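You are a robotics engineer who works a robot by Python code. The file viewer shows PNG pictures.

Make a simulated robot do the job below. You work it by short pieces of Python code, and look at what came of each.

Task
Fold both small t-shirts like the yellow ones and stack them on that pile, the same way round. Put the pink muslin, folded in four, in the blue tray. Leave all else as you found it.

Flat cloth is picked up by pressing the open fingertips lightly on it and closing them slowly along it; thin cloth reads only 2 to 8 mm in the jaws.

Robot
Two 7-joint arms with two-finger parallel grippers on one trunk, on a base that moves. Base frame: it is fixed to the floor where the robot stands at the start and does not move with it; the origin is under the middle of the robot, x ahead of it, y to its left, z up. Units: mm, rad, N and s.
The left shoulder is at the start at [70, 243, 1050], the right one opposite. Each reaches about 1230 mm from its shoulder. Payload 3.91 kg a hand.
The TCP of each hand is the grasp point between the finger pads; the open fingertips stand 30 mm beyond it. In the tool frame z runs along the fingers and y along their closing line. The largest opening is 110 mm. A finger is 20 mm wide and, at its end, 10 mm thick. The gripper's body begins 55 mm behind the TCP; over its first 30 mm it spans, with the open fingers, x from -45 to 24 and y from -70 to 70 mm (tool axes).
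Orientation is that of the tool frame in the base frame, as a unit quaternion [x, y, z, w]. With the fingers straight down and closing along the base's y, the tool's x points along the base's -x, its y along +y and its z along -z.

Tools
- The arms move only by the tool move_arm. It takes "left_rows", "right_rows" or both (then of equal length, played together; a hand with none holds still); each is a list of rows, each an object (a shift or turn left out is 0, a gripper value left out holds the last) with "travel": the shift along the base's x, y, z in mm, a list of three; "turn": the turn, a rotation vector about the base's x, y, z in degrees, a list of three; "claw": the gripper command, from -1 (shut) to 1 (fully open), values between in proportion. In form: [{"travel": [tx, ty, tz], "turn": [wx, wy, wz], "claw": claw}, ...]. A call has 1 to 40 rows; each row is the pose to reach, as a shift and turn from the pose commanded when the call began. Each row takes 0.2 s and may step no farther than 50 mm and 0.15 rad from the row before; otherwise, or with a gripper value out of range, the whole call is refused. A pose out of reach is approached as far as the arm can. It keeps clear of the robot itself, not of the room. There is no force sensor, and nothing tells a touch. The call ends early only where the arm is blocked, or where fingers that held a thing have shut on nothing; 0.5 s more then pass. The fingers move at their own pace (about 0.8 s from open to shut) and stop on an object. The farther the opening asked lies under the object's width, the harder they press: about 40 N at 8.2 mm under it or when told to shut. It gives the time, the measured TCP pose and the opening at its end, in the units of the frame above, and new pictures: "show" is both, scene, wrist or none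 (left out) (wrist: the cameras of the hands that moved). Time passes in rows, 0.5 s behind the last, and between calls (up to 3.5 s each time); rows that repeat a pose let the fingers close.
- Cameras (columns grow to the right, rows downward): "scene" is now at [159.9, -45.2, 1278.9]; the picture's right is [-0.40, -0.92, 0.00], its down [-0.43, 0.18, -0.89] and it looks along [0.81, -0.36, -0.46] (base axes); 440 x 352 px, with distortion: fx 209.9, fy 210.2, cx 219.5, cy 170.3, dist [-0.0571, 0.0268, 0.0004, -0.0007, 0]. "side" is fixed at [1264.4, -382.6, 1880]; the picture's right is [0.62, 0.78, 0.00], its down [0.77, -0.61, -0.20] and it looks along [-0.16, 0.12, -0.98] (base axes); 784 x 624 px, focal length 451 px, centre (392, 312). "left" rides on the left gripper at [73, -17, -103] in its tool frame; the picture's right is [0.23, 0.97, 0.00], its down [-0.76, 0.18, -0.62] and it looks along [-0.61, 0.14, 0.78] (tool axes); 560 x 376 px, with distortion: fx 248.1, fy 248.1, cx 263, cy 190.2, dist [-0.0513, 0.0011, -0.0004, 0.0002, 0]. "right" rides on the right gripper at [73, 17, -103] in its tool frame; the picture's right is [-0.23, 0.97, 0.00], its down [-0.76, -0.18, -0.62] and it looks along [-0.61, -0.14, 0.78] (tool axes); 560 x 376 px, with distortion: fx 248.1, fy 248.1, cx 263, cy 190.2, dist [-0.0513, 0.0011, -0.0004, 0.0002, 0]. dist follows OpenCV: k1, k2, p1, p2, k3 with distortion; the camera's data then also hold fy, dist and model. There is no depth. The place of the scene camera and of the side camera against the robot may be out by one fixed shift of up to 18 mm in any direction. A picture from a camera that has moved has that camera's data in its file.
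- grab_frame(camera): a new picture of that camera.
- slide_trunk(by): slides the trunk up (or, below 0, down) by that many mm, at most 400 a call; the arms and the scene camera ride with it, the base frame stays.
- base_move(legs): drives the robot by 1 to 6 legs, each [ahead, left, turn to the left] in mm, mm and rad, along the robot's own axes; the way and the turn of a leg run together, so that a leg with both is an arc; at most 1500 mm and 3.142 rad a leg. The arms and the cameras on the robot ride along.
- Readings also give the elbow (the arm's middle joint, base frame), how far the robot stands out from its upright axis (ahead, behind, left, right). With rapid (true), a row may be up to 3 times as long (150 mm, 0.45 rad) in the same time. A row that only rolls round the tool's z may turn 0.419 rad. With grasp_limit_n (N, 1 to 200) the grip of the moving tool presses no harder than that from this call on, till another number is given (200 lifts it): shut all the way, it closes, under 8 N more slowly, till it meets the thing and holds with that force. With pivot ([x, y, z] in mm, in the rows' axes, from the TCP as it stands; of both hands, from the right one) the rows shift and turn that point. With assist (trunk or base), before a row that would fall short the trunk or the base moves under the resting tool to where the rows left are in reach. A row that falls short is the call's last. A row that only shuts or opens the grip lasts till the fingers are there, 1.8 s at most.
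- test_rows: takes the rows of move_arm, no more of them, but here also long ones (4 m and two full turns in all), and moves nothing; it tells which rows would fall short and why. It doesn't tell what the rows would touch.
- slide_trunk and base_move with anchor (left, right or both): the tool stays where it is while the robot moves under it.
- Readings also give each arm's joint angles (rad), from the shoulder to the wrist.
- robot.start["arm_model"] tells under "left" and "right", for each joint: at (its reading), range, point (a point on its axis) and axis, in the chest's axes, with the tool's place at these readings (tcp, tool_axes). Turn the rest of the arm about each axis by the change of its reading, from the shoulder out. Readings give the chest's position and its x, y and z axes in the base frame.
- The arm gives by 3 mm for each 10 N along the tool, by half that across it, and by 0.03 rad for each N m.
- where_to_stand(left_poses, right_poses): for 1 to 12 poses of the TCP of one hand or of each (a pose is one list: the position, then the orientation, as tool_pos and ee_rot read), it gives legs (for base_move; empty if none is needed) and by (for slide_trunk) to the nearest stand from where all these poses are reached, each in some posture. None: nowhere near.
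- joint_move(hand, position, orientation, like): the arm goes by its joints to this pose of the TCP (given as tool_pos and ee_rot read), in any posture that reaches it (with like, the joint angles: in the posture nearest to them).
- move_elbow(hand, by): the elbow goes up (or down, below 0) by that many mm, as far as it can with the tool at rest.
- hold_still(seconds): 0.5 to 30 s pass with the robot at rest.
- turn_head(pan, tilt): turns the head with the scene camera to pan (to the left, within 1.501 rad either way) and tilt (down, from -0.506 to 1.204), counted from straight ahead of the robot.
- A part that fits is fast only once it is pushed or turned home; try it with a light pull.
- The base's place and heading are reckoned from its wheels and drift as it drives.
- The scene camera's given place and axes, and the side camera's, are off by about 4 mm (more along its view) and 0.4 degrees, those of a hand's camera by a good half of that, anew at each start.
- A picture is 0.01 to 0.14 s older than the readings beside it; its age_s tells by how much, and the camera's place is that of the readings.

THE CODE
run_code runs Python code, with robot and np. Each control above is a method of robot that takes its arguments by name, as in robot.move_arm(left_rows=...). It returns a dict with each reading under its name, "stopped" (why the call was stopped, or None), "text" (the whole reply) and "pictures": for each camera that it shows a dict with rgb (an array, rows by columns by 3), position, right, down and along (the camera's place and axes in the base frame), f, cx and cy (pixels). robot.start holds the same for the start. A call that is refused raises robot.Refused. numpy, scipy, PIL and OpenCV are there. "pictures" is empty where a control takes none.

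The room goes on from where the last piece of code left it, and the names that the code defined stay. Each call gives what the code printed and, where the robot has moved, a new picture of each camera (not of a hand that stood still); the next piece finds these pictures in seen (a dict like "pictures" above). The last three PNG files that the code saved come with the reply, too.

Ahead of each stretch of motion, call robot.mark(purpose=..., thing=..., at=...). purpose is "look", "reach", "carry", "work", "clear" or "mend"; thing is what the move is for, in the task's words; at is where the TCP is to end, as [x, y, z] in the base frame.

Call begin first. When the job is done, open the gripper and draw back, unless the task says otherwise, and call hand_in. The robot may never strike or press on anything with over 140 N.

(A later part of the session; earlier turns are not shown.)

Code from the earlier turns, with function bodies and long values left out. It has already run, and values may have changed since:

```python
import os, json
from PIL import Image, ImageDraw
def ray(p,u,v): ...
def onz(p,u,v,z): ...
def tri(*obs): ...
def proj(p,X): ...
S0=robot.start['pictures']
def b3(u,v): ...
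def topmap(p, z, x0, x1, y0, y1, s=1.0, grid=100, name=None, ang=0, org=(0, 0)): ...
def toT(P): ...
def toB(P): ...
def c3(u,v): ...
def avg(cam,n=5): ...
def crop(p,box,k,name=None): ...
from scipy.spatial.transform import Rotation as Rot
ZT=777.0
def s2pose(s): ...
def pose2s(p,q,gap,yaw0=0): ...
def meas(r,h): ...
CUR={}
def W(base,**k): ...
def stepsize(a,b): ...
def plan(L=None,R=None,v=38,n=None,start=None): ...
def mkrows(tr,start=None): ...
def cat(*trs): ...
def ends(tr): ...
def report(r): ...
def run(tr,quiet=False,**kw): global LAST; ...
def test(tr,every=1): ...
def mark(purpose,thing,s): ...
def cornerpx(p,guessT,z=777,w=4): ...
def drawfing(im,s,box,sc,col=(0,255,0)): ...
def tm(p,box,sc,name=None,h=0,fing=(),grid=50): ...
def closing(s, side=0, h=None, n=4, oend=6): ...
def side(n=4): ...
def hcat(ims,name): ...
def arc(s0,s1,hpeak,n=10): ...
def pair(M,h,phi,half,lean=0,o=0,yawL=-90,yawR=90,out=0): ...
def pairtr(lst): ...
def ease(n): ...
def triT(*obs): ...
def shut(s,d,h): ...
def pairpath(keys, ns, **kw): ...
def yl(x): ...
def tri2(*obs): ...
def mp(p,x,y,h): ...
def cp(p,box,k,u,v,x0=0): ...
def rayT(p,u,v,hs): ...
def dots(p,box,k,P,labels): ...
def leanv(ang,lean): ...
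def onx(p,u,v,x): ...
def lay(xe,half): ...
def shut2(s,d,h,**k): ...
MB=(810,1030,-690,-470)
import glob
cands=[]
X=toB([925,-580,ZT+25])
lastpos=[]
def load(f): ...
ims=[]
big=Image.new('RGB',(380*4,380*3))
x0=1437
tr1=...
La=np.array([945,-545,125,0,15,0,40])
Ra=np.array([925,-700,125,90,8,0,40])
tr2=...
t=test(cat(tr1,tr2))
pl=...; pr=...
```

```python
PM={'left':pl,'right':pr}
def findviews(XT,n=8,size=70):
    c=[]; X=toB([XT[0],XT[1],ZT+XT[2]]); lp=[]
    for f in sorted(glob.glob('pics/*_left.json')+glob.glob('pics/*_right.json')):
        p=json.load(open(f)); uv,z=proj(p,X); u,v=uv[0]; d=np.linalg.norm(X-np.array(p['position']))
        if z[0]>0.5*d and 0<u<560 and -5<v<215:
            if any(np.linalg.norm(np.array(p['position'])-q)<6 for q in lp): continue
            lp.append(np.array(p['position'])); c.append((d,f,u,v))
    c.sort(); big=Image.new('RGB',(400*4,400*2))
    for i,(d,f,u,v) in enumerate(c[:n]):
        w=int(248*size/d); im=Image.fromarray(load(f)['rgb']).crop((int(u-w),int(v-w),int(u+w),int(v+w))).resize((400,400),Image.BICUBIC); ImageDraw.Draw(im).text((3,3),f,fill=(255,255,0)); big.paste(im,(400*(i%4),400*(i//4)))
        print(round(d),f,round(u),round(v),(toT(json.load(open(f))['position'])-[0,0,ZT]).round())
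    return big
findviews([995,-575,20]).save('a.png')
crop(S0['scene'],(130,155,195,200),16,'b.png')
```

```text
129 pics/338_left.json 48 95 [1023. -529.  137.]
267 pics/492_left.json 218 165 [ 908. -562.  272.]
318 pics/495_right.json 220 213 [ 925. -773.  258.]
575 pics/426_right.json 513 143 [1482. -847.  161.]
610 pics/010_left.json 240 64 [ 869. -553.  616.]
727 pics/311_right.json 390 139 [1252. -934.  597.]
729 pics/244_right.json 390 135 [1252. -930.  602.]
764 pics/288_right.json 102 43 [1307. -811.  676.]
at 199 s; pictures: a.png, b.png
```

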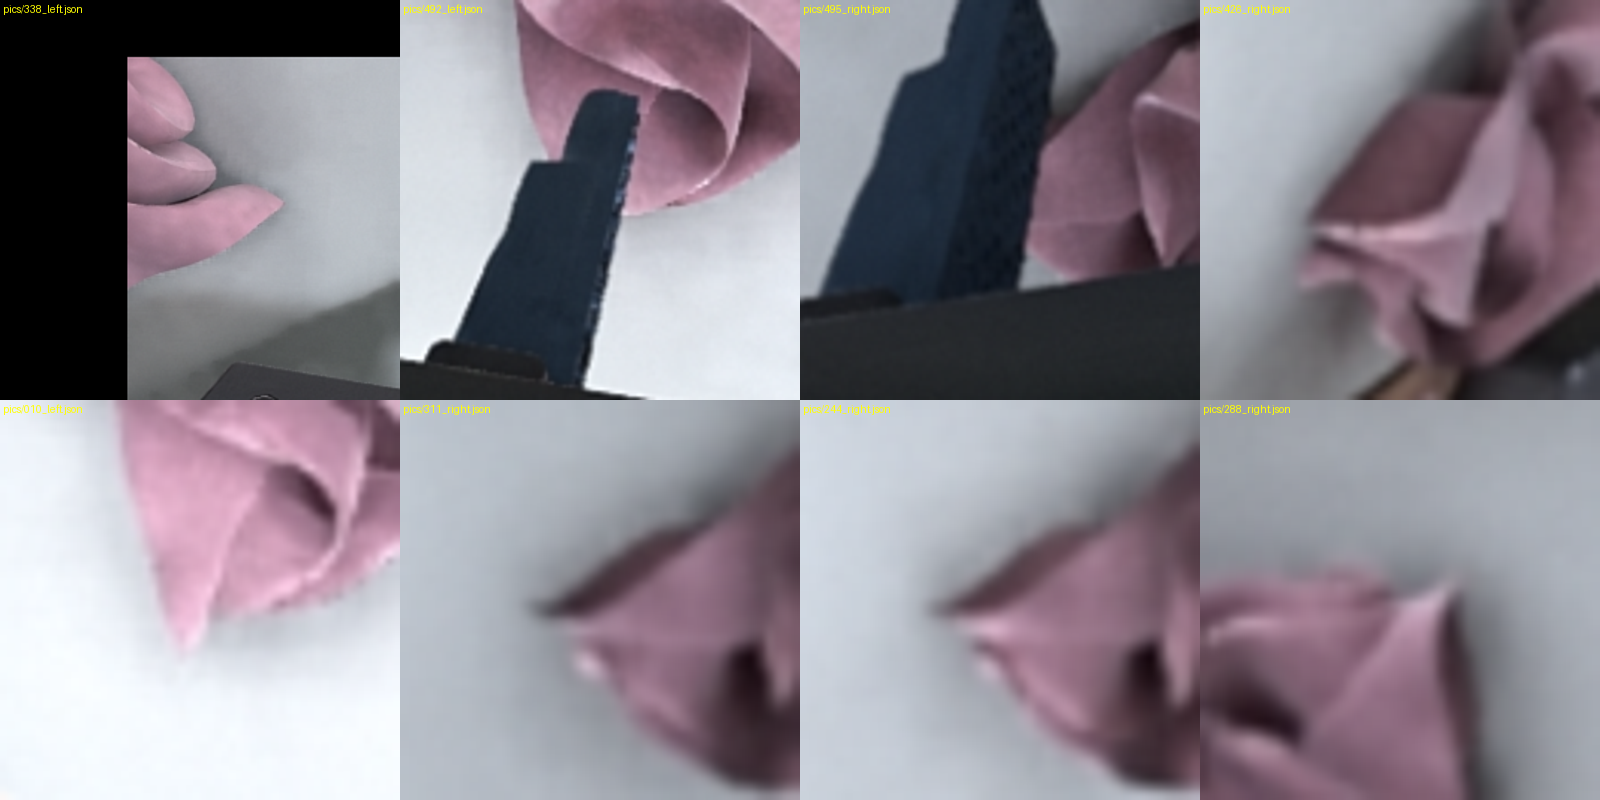

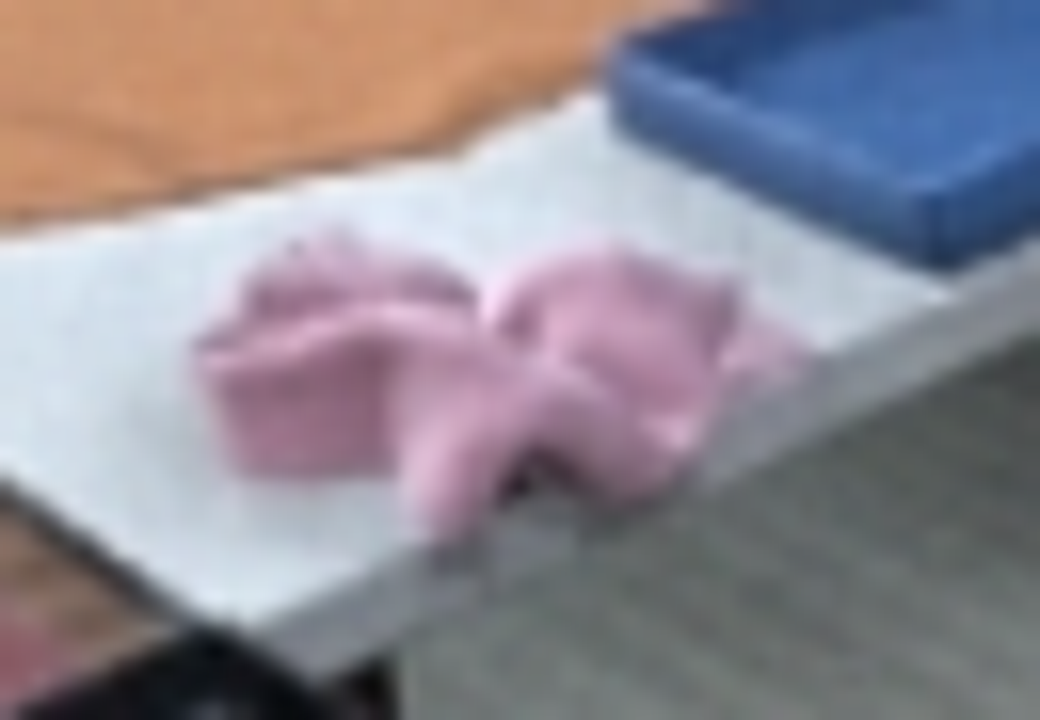

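```python
Rg=np.array([877,-659,0.5,90,0,0,25]); Lw=np.array([1090,-520,190,-35,8,18,44])
tr=plan(L=[W(Lw,x=1020,y=-520,h=160,yaw=-15,lx=12,ly=8),W(Lw,x=1075,h=185,yaw=-30,ly=15),Lw],R=[W(Rg,x=890,y=-672,h=60,lx=4,o=30),W(Rg,h=14),Rg],n=[3,2,2])
t=test(tr)
if 'every row' in t['text']:
    mark('reach','pink muslin, corner',Rg); r=run(tr)
    a=crop(avg('right',1),(160,20,380,240),3)
    mark('work','pinch the corner of the pink muslin',Rg)
    r=run({'right':np.array([W(Rg,o=19,dx=1),W(Rg,o=14,dx=2),W(Rg,o=0,dx=3),W(Rg,o=0,dx=3)])})
    hcat([a,crop(avg('right',2),(160,20,380,240),3)],'b.png')
```

```text
8 rows: every row is in reach
left cmd [1090. -520.  190.  -35.    8.   18.   44.] meas [1088.  -519.8  189.8  -34.8    7.9   18.1   43.2] elbow [ 853.  -28. 1231.] q [ 1.03  1.16 -1.36  2.29  1.49 -1.28  0.44]
right cmd [ 877.  -659.     0.5   90.     0.     0.    25. ] meas [ 875.6 -658.3    4.6   89.7   -0.4   -0.2   24.5] elbow [ 1169. -1023.  1178.] q [ 1.28  0.12 -2.21  2.22  0.89 -1.26  0.77]
t 201.6 stopped None chest [ 591. -754. 1351.]
left cmd [1090. -520.  190.  -35.    8.   18.   44.] meas [1088.  -519.8  190.   -34.8    7.9   18.1   43.2] elbow [ 853.  -28. 1231.] q [ 1.03  1.16 -1.36  2.29  1.49 -1.28  0.44]
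right cmd [ 880.  -659.     0.5   90.     0.     0.     0. ] meas [ 878.7 -657.7    4.7   89.9   -0.4   -0.1    0. ] elbow [ 1170. -1022.  1179.] q [ 1.29  0.12 -2.21  2.22  0.9  -1.26  0.76]
t 203.2 stopped None chest [ 592. -754. 1351.]
at 203 s; pictures: scene, right, left, side, b.png
```

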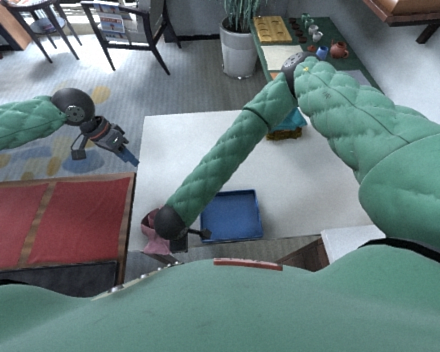

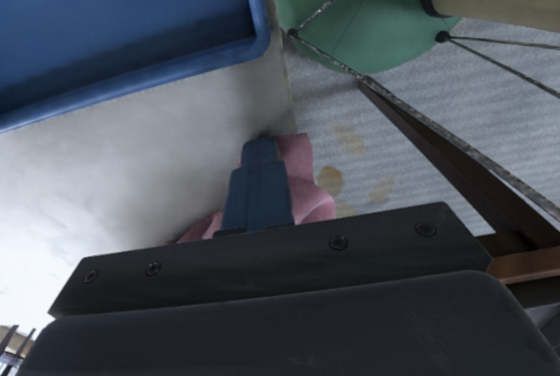

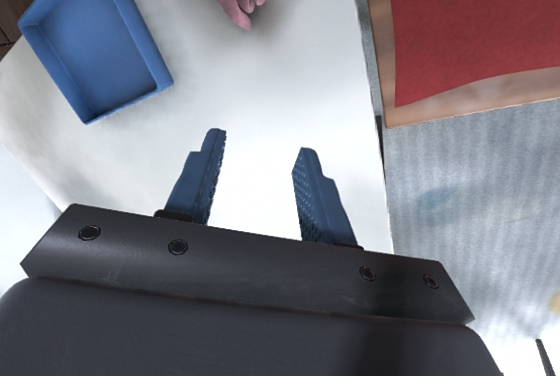

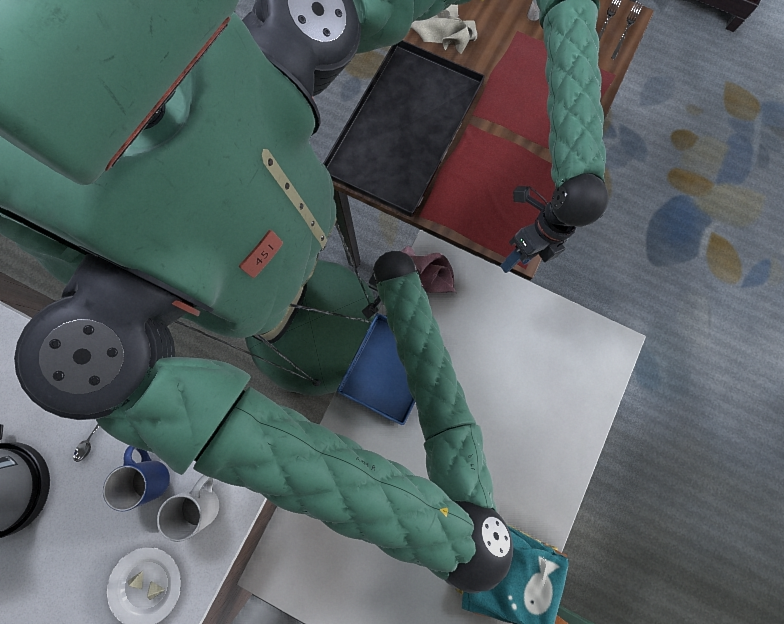

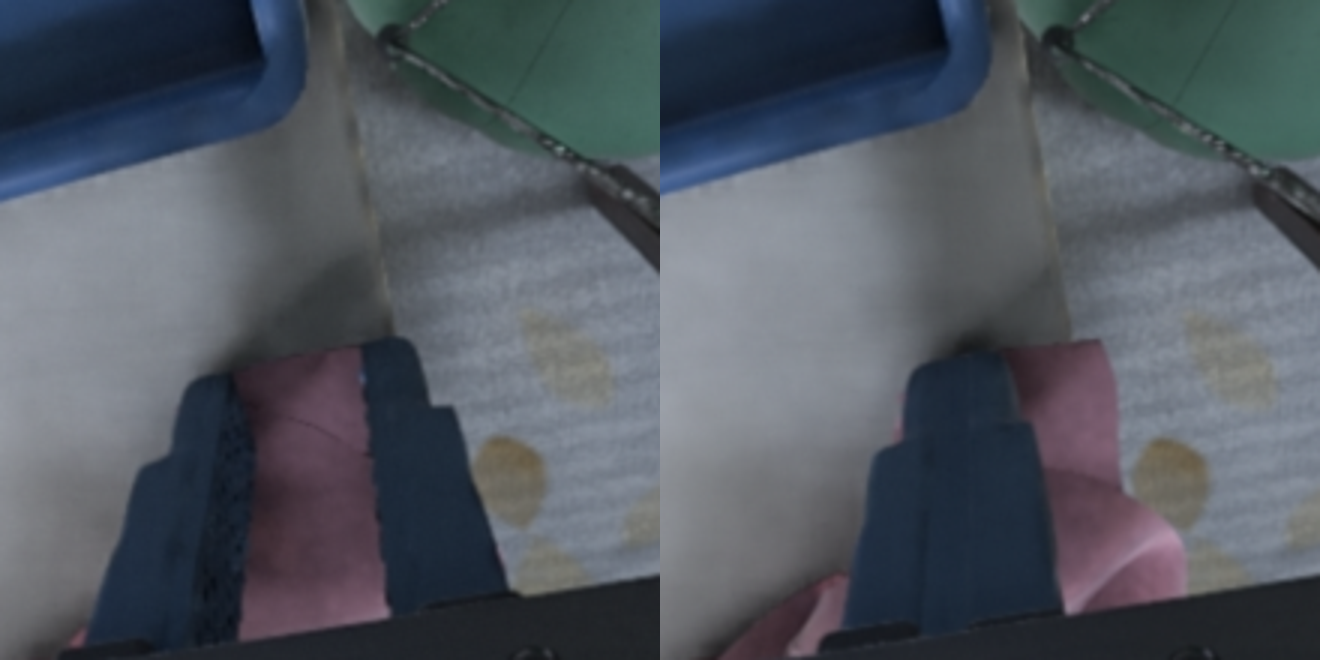

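```python
Rg=np.array([878,-661,-1,90,-2.5,0,26])
mark('mend','pink muslin: pinch the corner again',Rg)
r=run({'right':np.array([W(CUR['right'],h=14,o=10),W(Rg,h=14),W(Rg,h=12),W(Rg,h=3),Rg])})
a=crop(avg('right',1),(160,20,380,240),3)
r=run({'right':np.array([W(Rg,o=21,dx=2.5),W(Rg,o=15,dx=5.5,lx=-3),W(Rg,o=0,dx=11,lx=-3),W(Rg,o=0,dx=11,lx=-3)])})
hcat([a,crop(avg('right',2),(160,20,380,240),3)],'b.png')
```

```text
left cmd [1090. -520.  190.  -35.    8.   18.   44.] meas [1087.9 -520.   190.3  -34.8    7.9   18.1   43.2] elbow [ 853.  -28. 1231.] q [ 1.03  1.16 -1.36  2.3   1.49 -1.28  0.44]
right cmd [ 878.  -661.    -1.    90.    -2.5    0.    26. ] meas [ 876.3 -660.4    4.9   89.9   -2.5   -0.2   25.9] elbow [ 1170. -1016.  1180.] q [ 1.29  0.1  -2.22  2.23  0.86 -1.29  0.8 ]
t 204.4 stopped None chest [ 591. -754. 1351.]
left cmd [1090. -520.  190.  -35.    8.   18.   44.] meas [1087.9 -519.9  189.9  -34.8    7.9   18.1   43.2] elbow [ 854.  -29. 1230.] q [ 1.03  1.16 -1.36  2.29  1.49 -1.28  0.44]
right cmd [ 889. -661.   -1.   90.   -3.    0.    0.] meas [ 885.2 -660.     4.6   90.    -2.5   -0.5    1.4] elbow [ 1171. -1022.  1184.] q [ 1.3   0.11 -2.22  2.23  0.86 -1.28  0.78]
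t 205.5 stopped None chest [ 591. -754. 1351.]
at 206 s; pictures: scene, right, side, b.png
```

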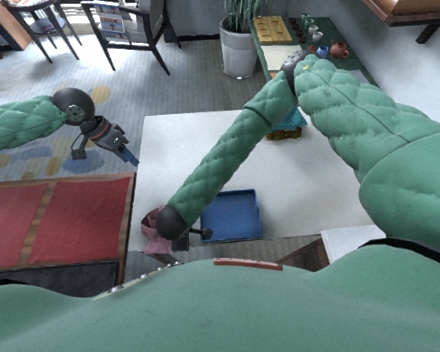

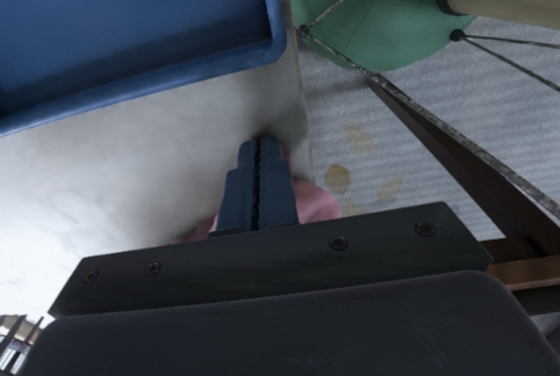

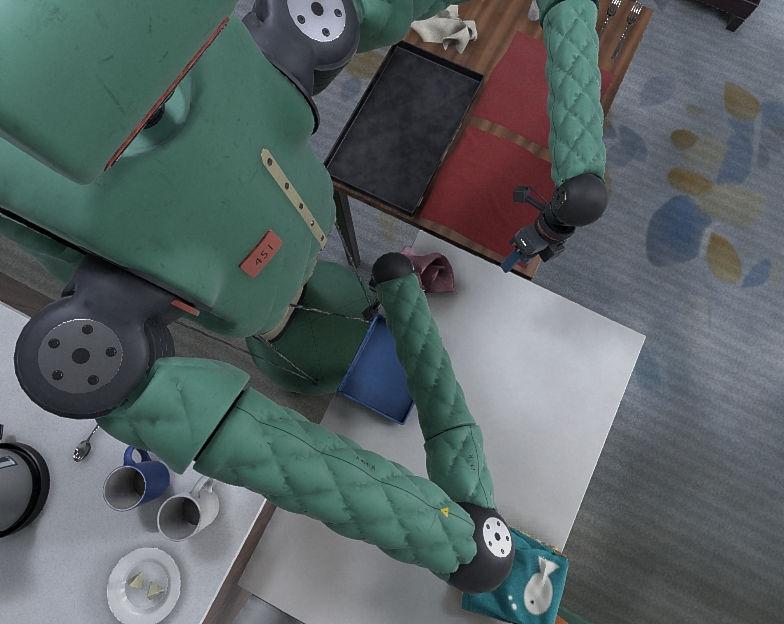

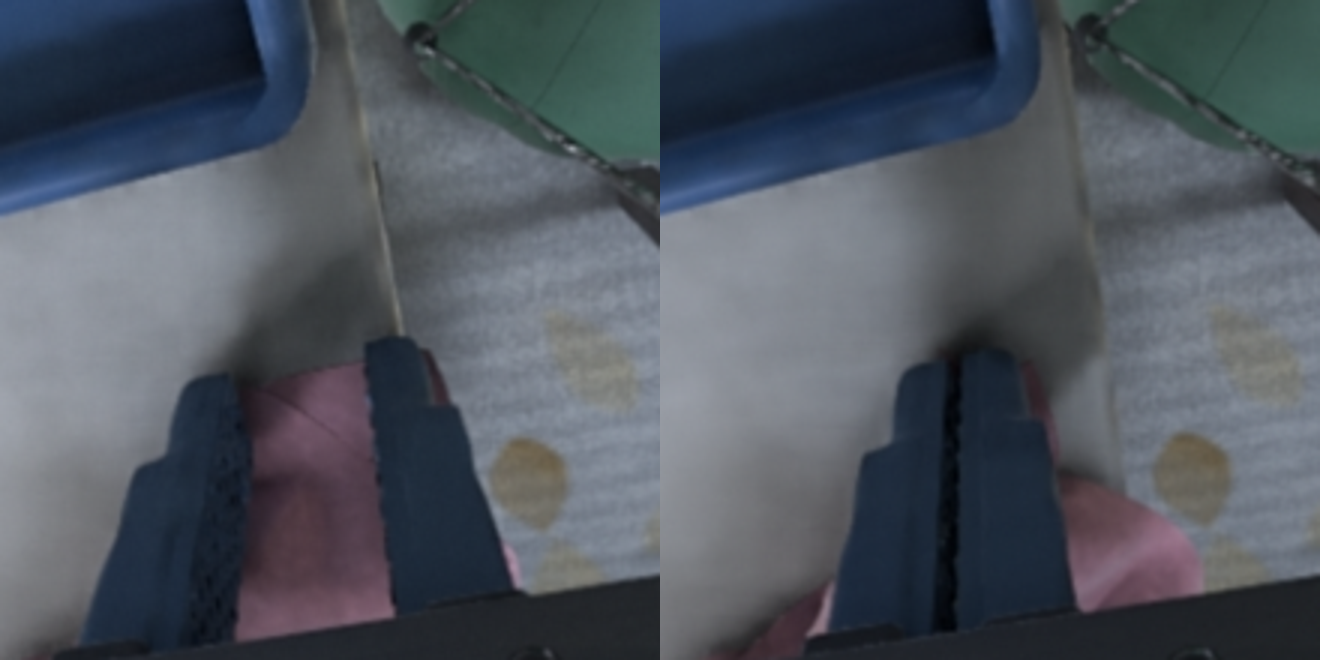

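```python
Rc=CUR['right']
lx,ly=leanv(80,66)
Lp=np.array([1225,-610,250,-100,lx,ly,56])
tr=plan(L=[[1120,-480,200,-45,8,25,48],[1190,-470,225,-65,9,42,52],[1225,-520,245,-88,11,58,56],Lp],R=[W(Rc,x=900,y=-648,h=70,lx=0),W(Rc,x=975,y=-645,h=230,lx=4),W(Rc,x=1110,y=-715,h=385,lx=2),W(Rc,x=1200,y=-790,h=440,lx=0)],v=[28,38,40,36])
t=test(tr)
if 'every row' in t['text']:
    mark('work','lift the pink muslin so it unfolds',tr['right'][-1]); r=run(tr)
    pl=avg('left',2); pr=avg('right',2); ps=side(2); sc=avg('scene',3)
    hcat([crop(pl,(130,0,400,240),3),crop(pr,(170,0,350,200),4)],'b.png')
    hcat([crop(sc,(150,20,270,190),5),crop(ps,(440,300,640,470),4)],'a.png')
```

```text
18 rows: every row is in reach
left cmd [1225.  -610.   250.  -100.    11.5   65.    56. ] meas [1223.3 -610.4  249.8  -99.8   11.    64.9   55.1] elbow [ 882.  -72. 1148.] q [ 0.82  1.   -1.08  1.94  2.22 -0.97 -1.29]
right cmd [1200. -790.  440.   90.    0.    0.    0.] meas [1200.  -791.   439.6   90.     0.1    0.1    1.4] elbow [ 1101. -1285.  1474.] q [ 1.85  0.64 -1.7   2.11  1.78 -1.49 -0.1 ]
t 210.3 stopped None chest [ 594. -757. 1352.]
at 210 s; pictures: scene, right, left, side, b.png, a.png
```

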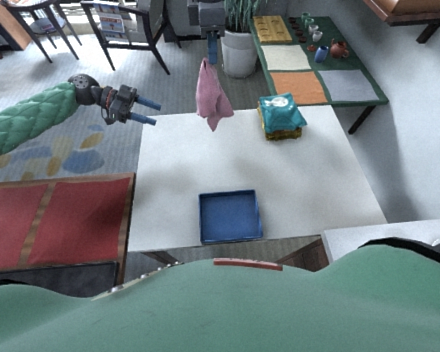

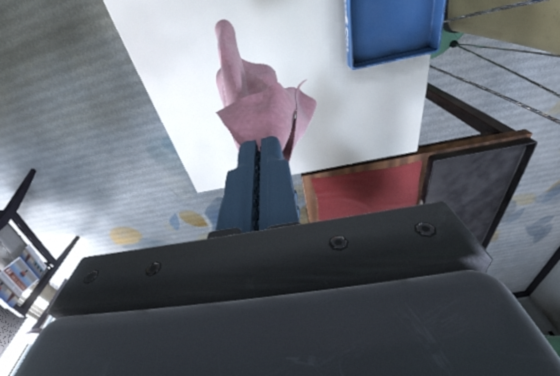

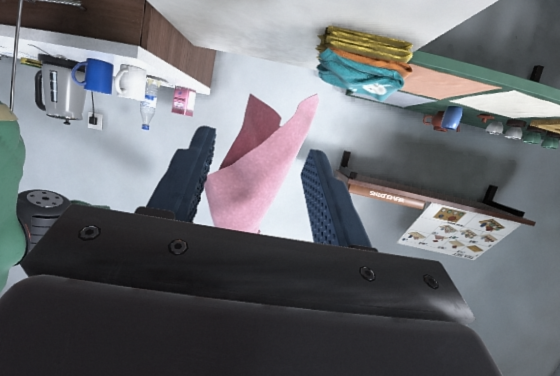

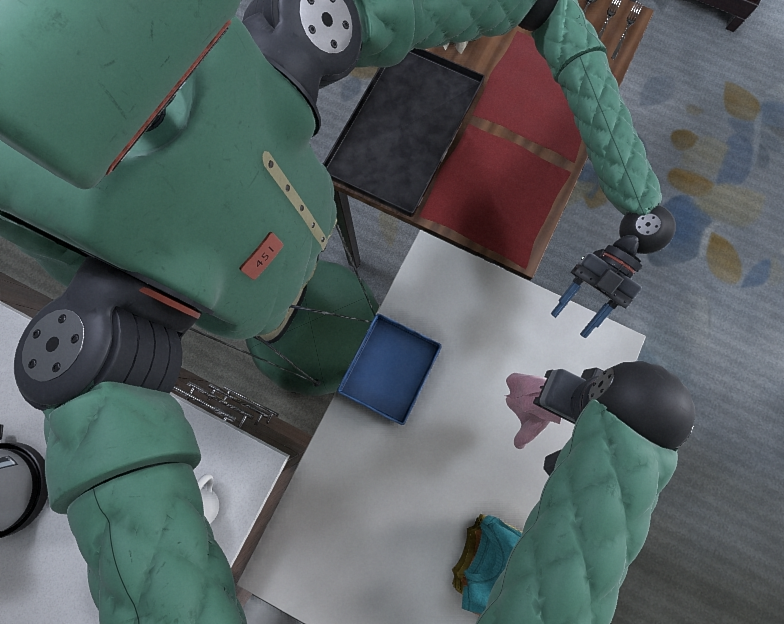

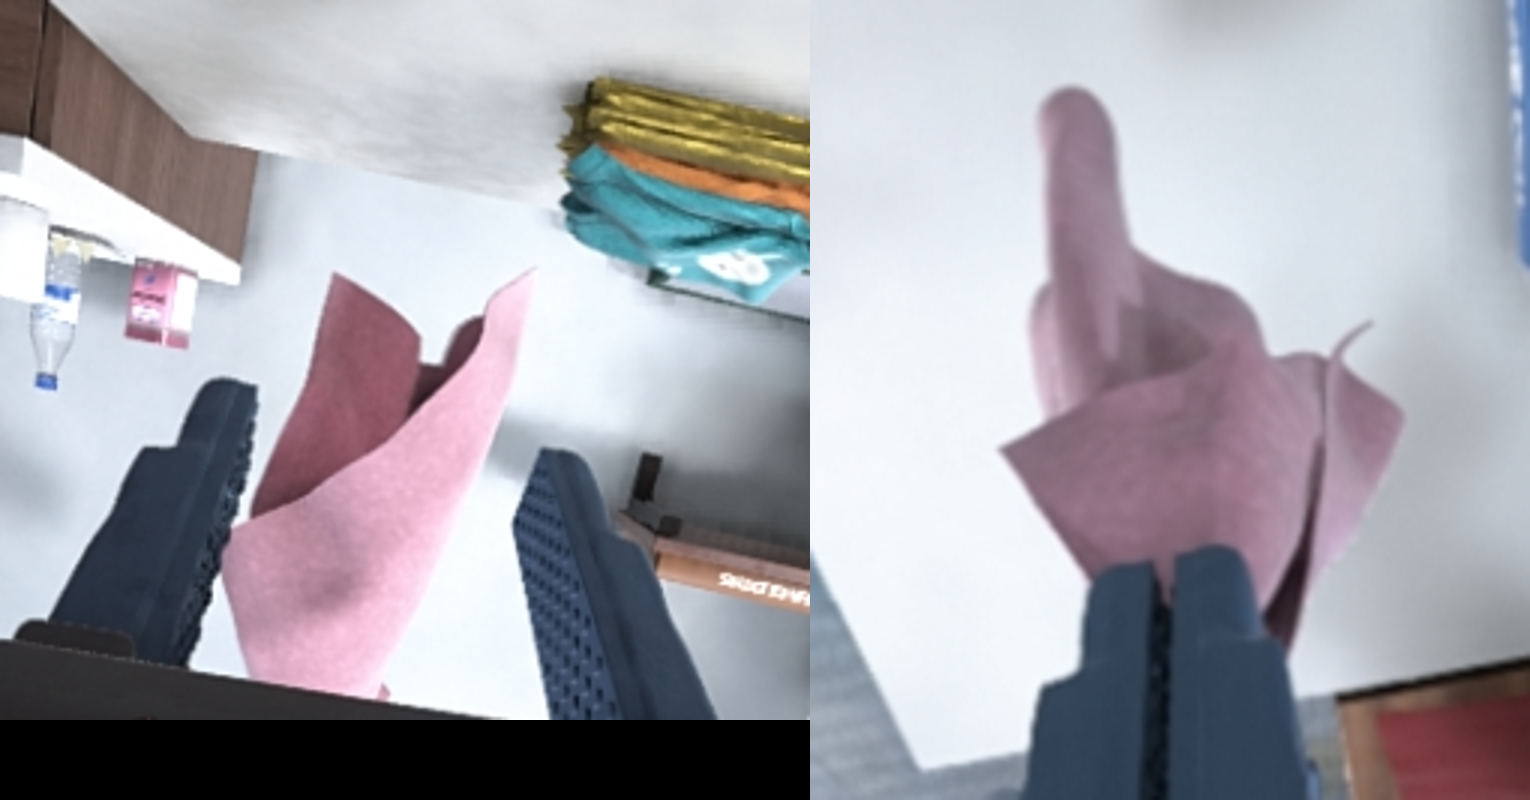

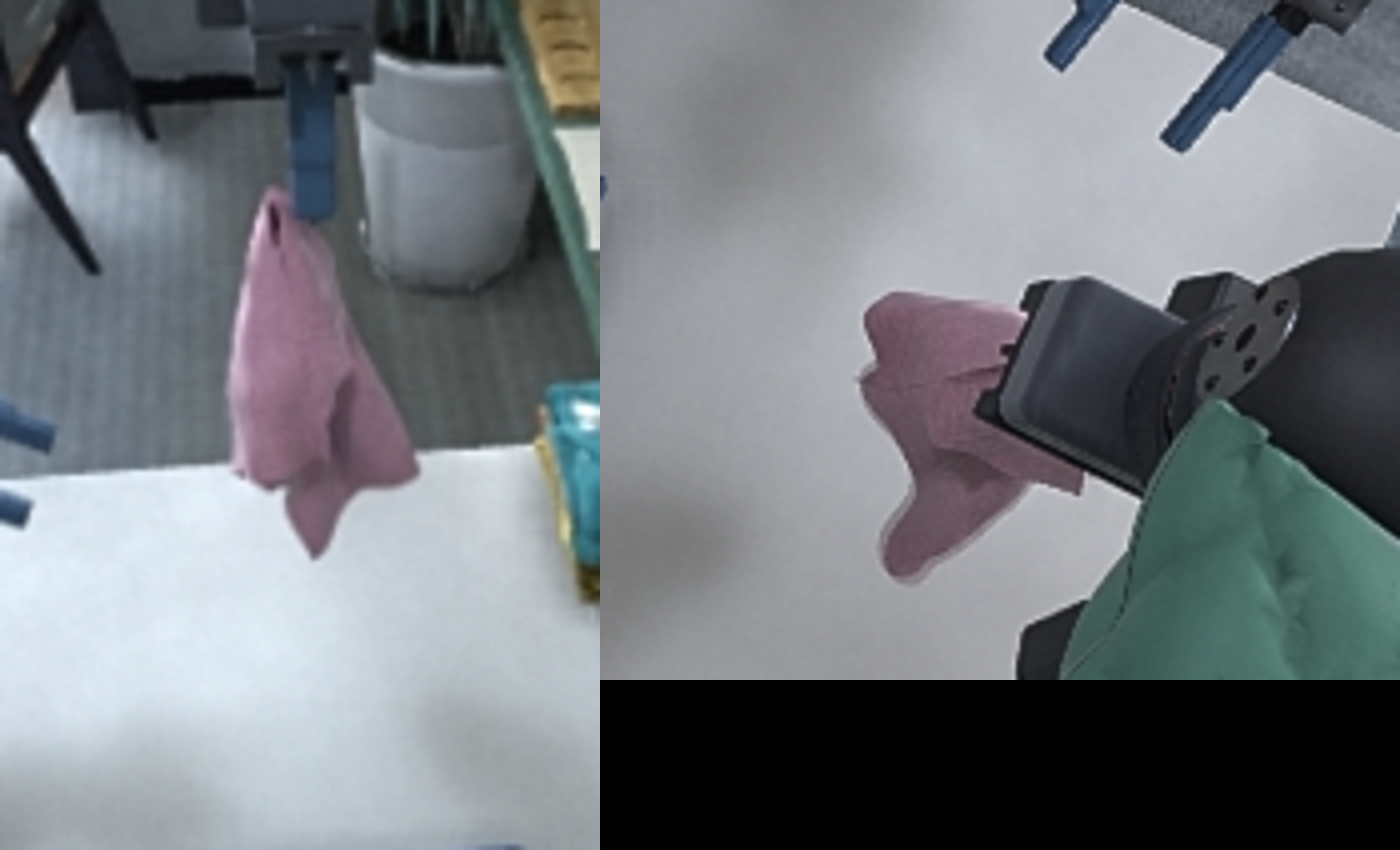

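```python
pl=avg('left',2); pr=avg('right',2); ps=side(2); sc=avg('scene',3)
hcat([crop(pl,(190,70,340,240),5),crop(pr,(195,5,335,175),5)],'b.png')
hcat([crop(sc,(185,45,245,140),9),crop(ps,(495,360,580,460),9)],'a.png')
```

```text
at 214 s; pictures: b.png, a.png
```

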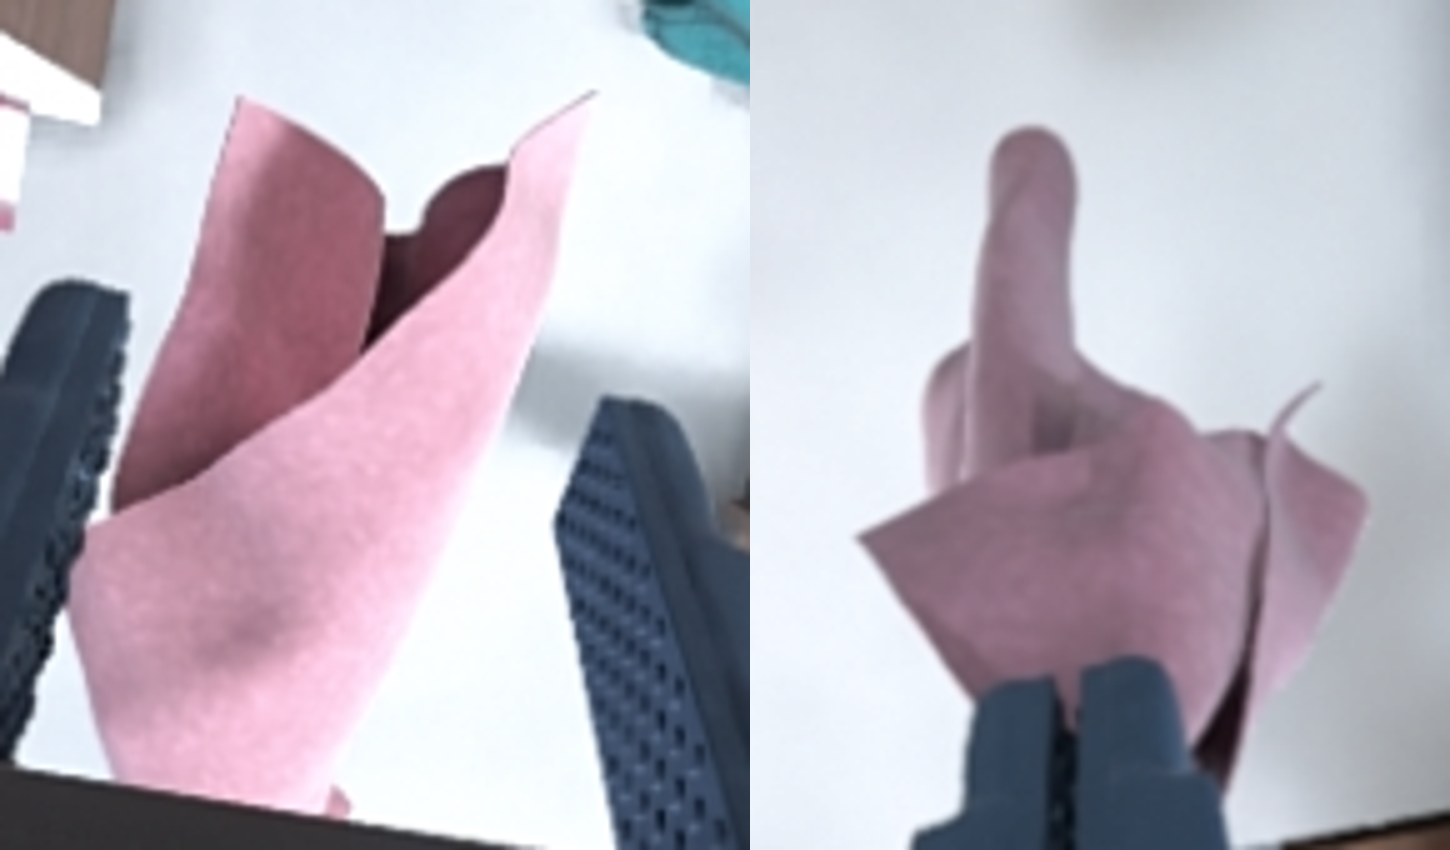

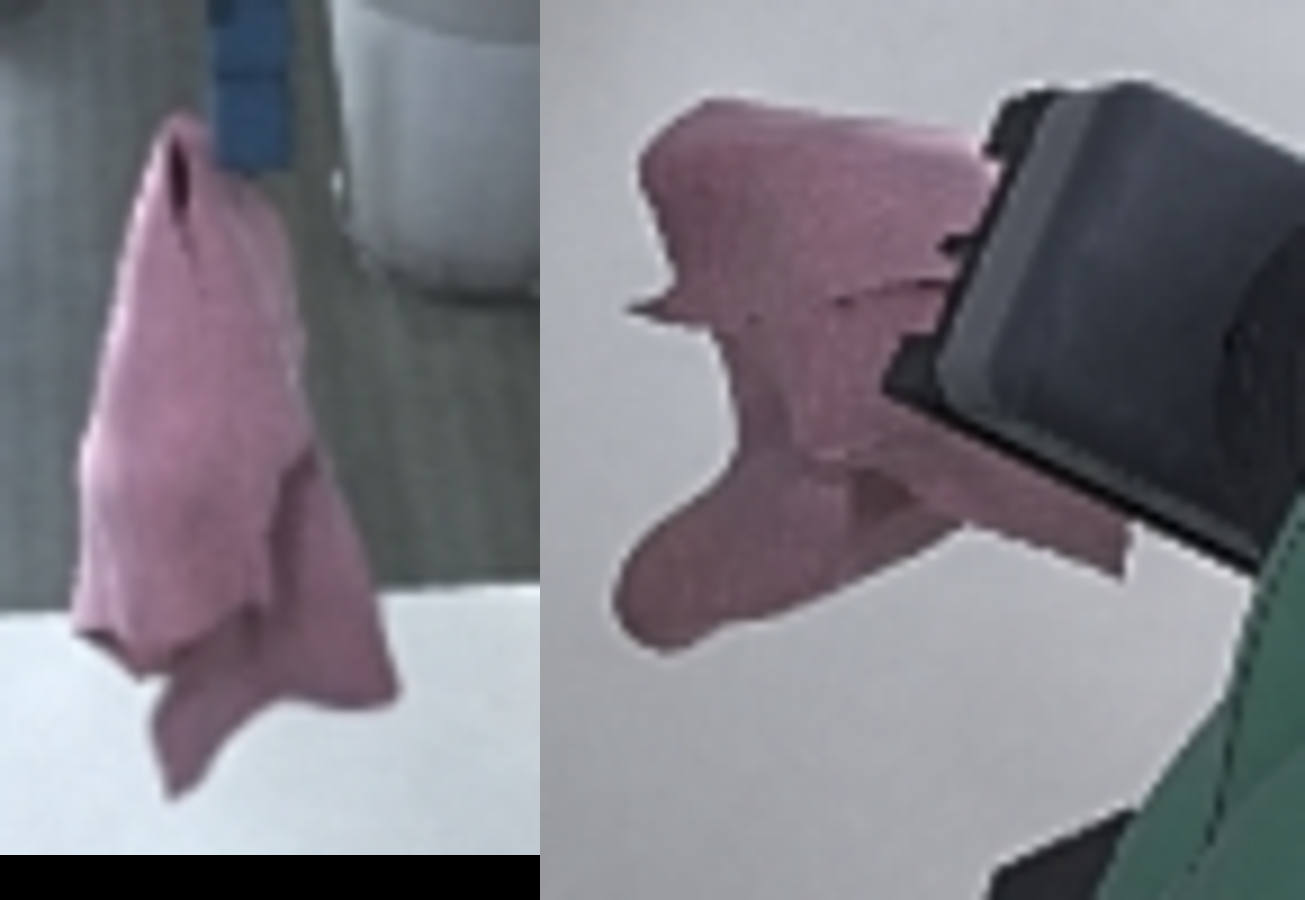

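```python
bl,br,bs,bd=(190,70,340,240),(195,5,335,175),(185,45,245,140),(495,360,580,460)
print('K1',tri2(cp(pr,br,5,857,537,750),cp(ps,bd,9,1123,580,540)))
print('K1b',tri2(cp(pr,br,5,857,537,750),cp(pl,bl,5,350,803)))
print('K2',tri2(cp(pr,br,5,1321,383,750),cp(sc,bs,9,265,600)),tri2(cp(pr,br,5,1321,383,750),cp(ps,bd,9,628,310,540)))
print('K3',tri2(cp(pl,bl,5,240,96),cp(sc,bs,9,172,800)),tri2(cp(pl,bl,5,240,96),cp(ps,bd,9,628,310,540)),tri2(cp(pl,bl,5,240,96),cp(pr,br,5,1321,383,750)))
print('K4',tri2(cp(pl,bl,5,598,90),cp(sc,bs,9,75,632)),tri2(cp(pl,bl,5,598,90),cp(sc,bs,9,140,678)))
print('lobe',tri2(cp(pr,br,5,1035,125,750),cp(sc,bs,9,398,695),cp(ps,bd,9,660,650,540)))
print('bulge',tri2(cp(pr,br,5,1368,505,750),cp(pl,bl,5,70,590)))
```

```text
K1 (array([1234.1, -803.3,  386.6]), [0.7, 0.7])
K1b (array([1233.2, -802.2,  381.6]), [1.4, 1.4])
K2 (array([1154.5, -784.9,  316.2]), [4.6, 4.6]) (array([1154.1, -791. ,  321.7]), [0.1, 0.1])
K3 (array([1174.4, -745. ,  200.4]), [0.2, 0.2]) (array([1174.4, -773.9,  197.9]), [5.7, 5.7]) (array([1155.8, -759.3,  200.8]), [15.7, 15.7])
K4 (array([1254.4, -709.6,  196.3]), [8.1, 8.1]) (array([1250. , -734.3,  185.6]), [0.4, 0.4])
lobe (array([1207. , -836.1,  214.4]), [4.1, 4.0, 5.2])
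bulge (array([1148.4, -766.9,  325.8]), [0.3, 0.3])
at 214 s; pictures: none, as the robot has not moved
```

```python
lx,ly=leanv(80,80)
Lg=np.array([1241,-752,194,-100,lx,ly,46]); a=np.radians(80); d=np.array([np.cos(a),np.sin(a)])
tr=plan(L=[W(Lg,dx=d[0]*50,dy=d[1]*50,dh=4),Lg],v=[36,22])
t=test(tr)
if 'every row' in t['text']:
    mark('reach','pink muslin, lowest corner',Lg); r=run(tr)
pl=avg('left',2); sc=avg('scene',2); ps=side(2)
hcat([crop(pl,(170,60,370,240),4),crop(sc,(165,60,245,140),8)],'a.png')
```

```text
7 rows: every row is in reach
left cmd [1241.  -752.   194.  -100.    13.9   78.8   46. ] meas [1239.1 -752.6  193.2  -99.7   13.7   78.8   47.2] elbow [ 929. -171. 1042.] q [ 0.71  0.74 -1.08  1.8   2.3  -0.86 -1.44]
right cmd [1200. -790.  440.   90.    0.    0.    0.] meas [1199.3 -791.3  439.4   90.     0.     0.     1.4] elbow [ 1101. -1285.  1474.] q [ 1.85  0.64 -1.7   2.12  1.78 -1.49 -0.1 ]
t 217.3 stopped None chest [ 594. -758. 1351.]
at 217 s; pictures: scene, left, side, a.png
```

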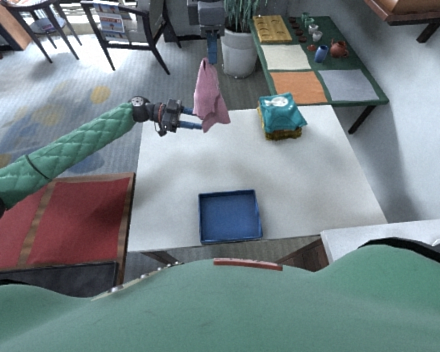

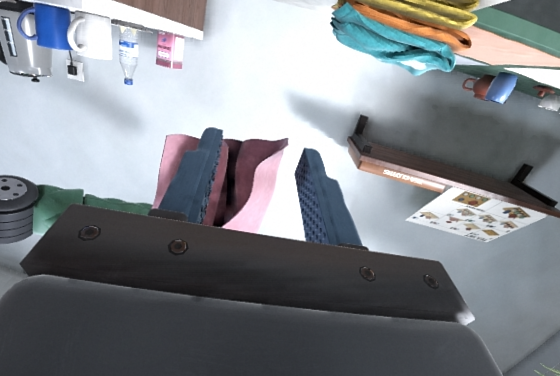

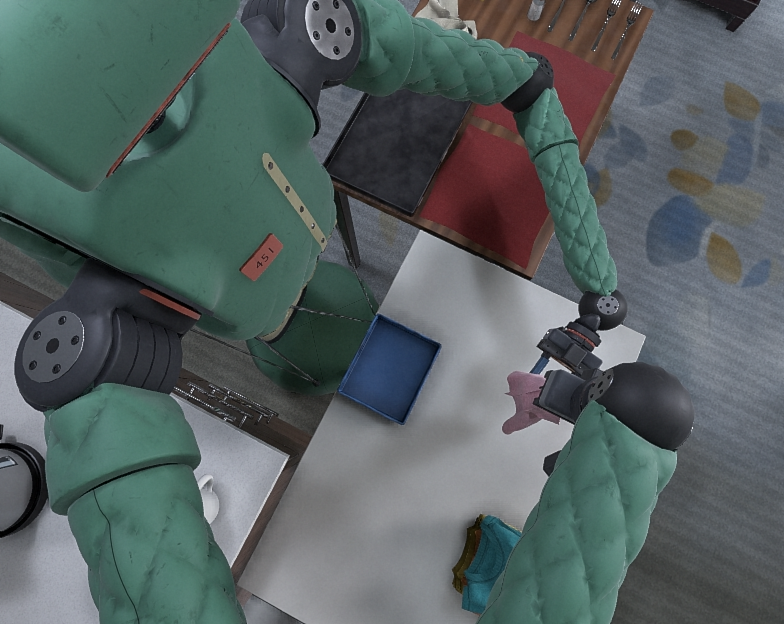

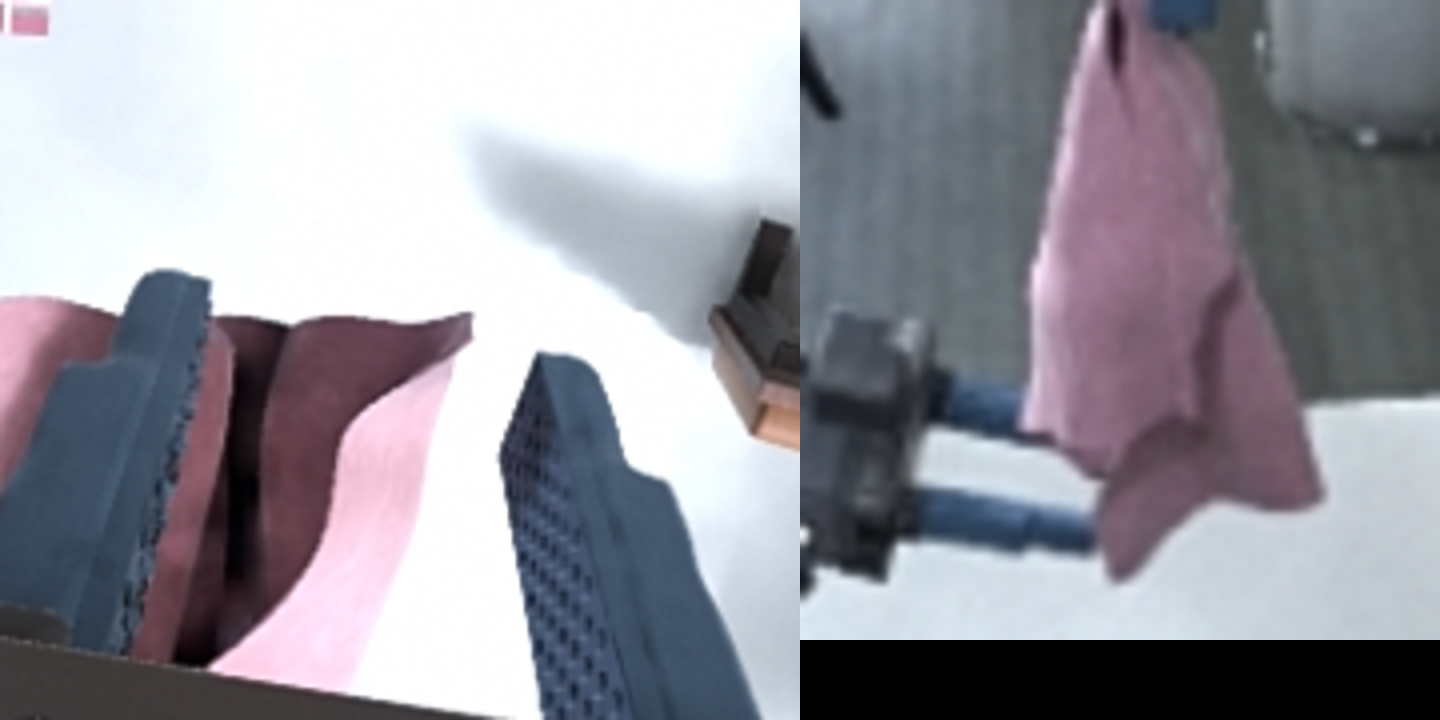

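```python
fs=sorted(glob.glob('pics/*_left.json'))
old=[f for f in fs if abs(toT(json.load(open(f))['position'])[1]-(-470))<40 and abs(toT(json.load(open(f))['position'])[2]-ZT-240)<40][-1]
po=load(old); print(old,toT(po['position']))
X,e=tri2((pl,287.6,137.6),cp(po,bl,5,598,90)); print(X,e)
X2,e=tri2((pl,287.6,137.6),(sc,202.3,119.3)); print(X2,e)
def intool(XT,h,r):
    R=Rot.from_quat(r[h+'_ee_rot']); return R.inv().apply(toB([XT[0],XT[1],XT[2]+ZT])-np.array(r[h+'_tool_pos'])).round(1)
print(intool(X,'left',r),intool(X2,'left',r))
```

```text
pics/534_left.json [1232.44 -458.4  1014.4 ]
[1251.7 -754.5  182.2] [0.2, 0.2]
[1252.9 -743.4  180.7] [1.9, 1.9]
[10.8 12.8 31.7] [14.2 12.1 20.9]
at 217 s; pictures: none, as the robot has not moved
```

```python
import inspect
print(CUR)
pl=avg('left',3); pr=avg('right',3); ps=avg('scene',3); pd=side(3)
from PIL import Image
Image.fromarray(np.uint8(pl['rgb'])).resize((1120,752),Image.LANCZOS).save('l.png')
Image.fromarray(np.uint8(ps['rgb'])).resize((1320,1056),Image.LANCZOS).save('s.png')
Image.fromarray(np.uint8(pd['rgb'])).resize((1568,1248),Image.LANCZOS).save('d.png')
```

```text
{'left': array([1241.  , -752.  ,  194.  , -100.  ,   13.89,   78.78,   46.  ]), 'right': array([1200., -790.,  440.,   90.,    0.,    0.,    0.])}
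at 217 s; pictures: l.png, s.png, d.png
```

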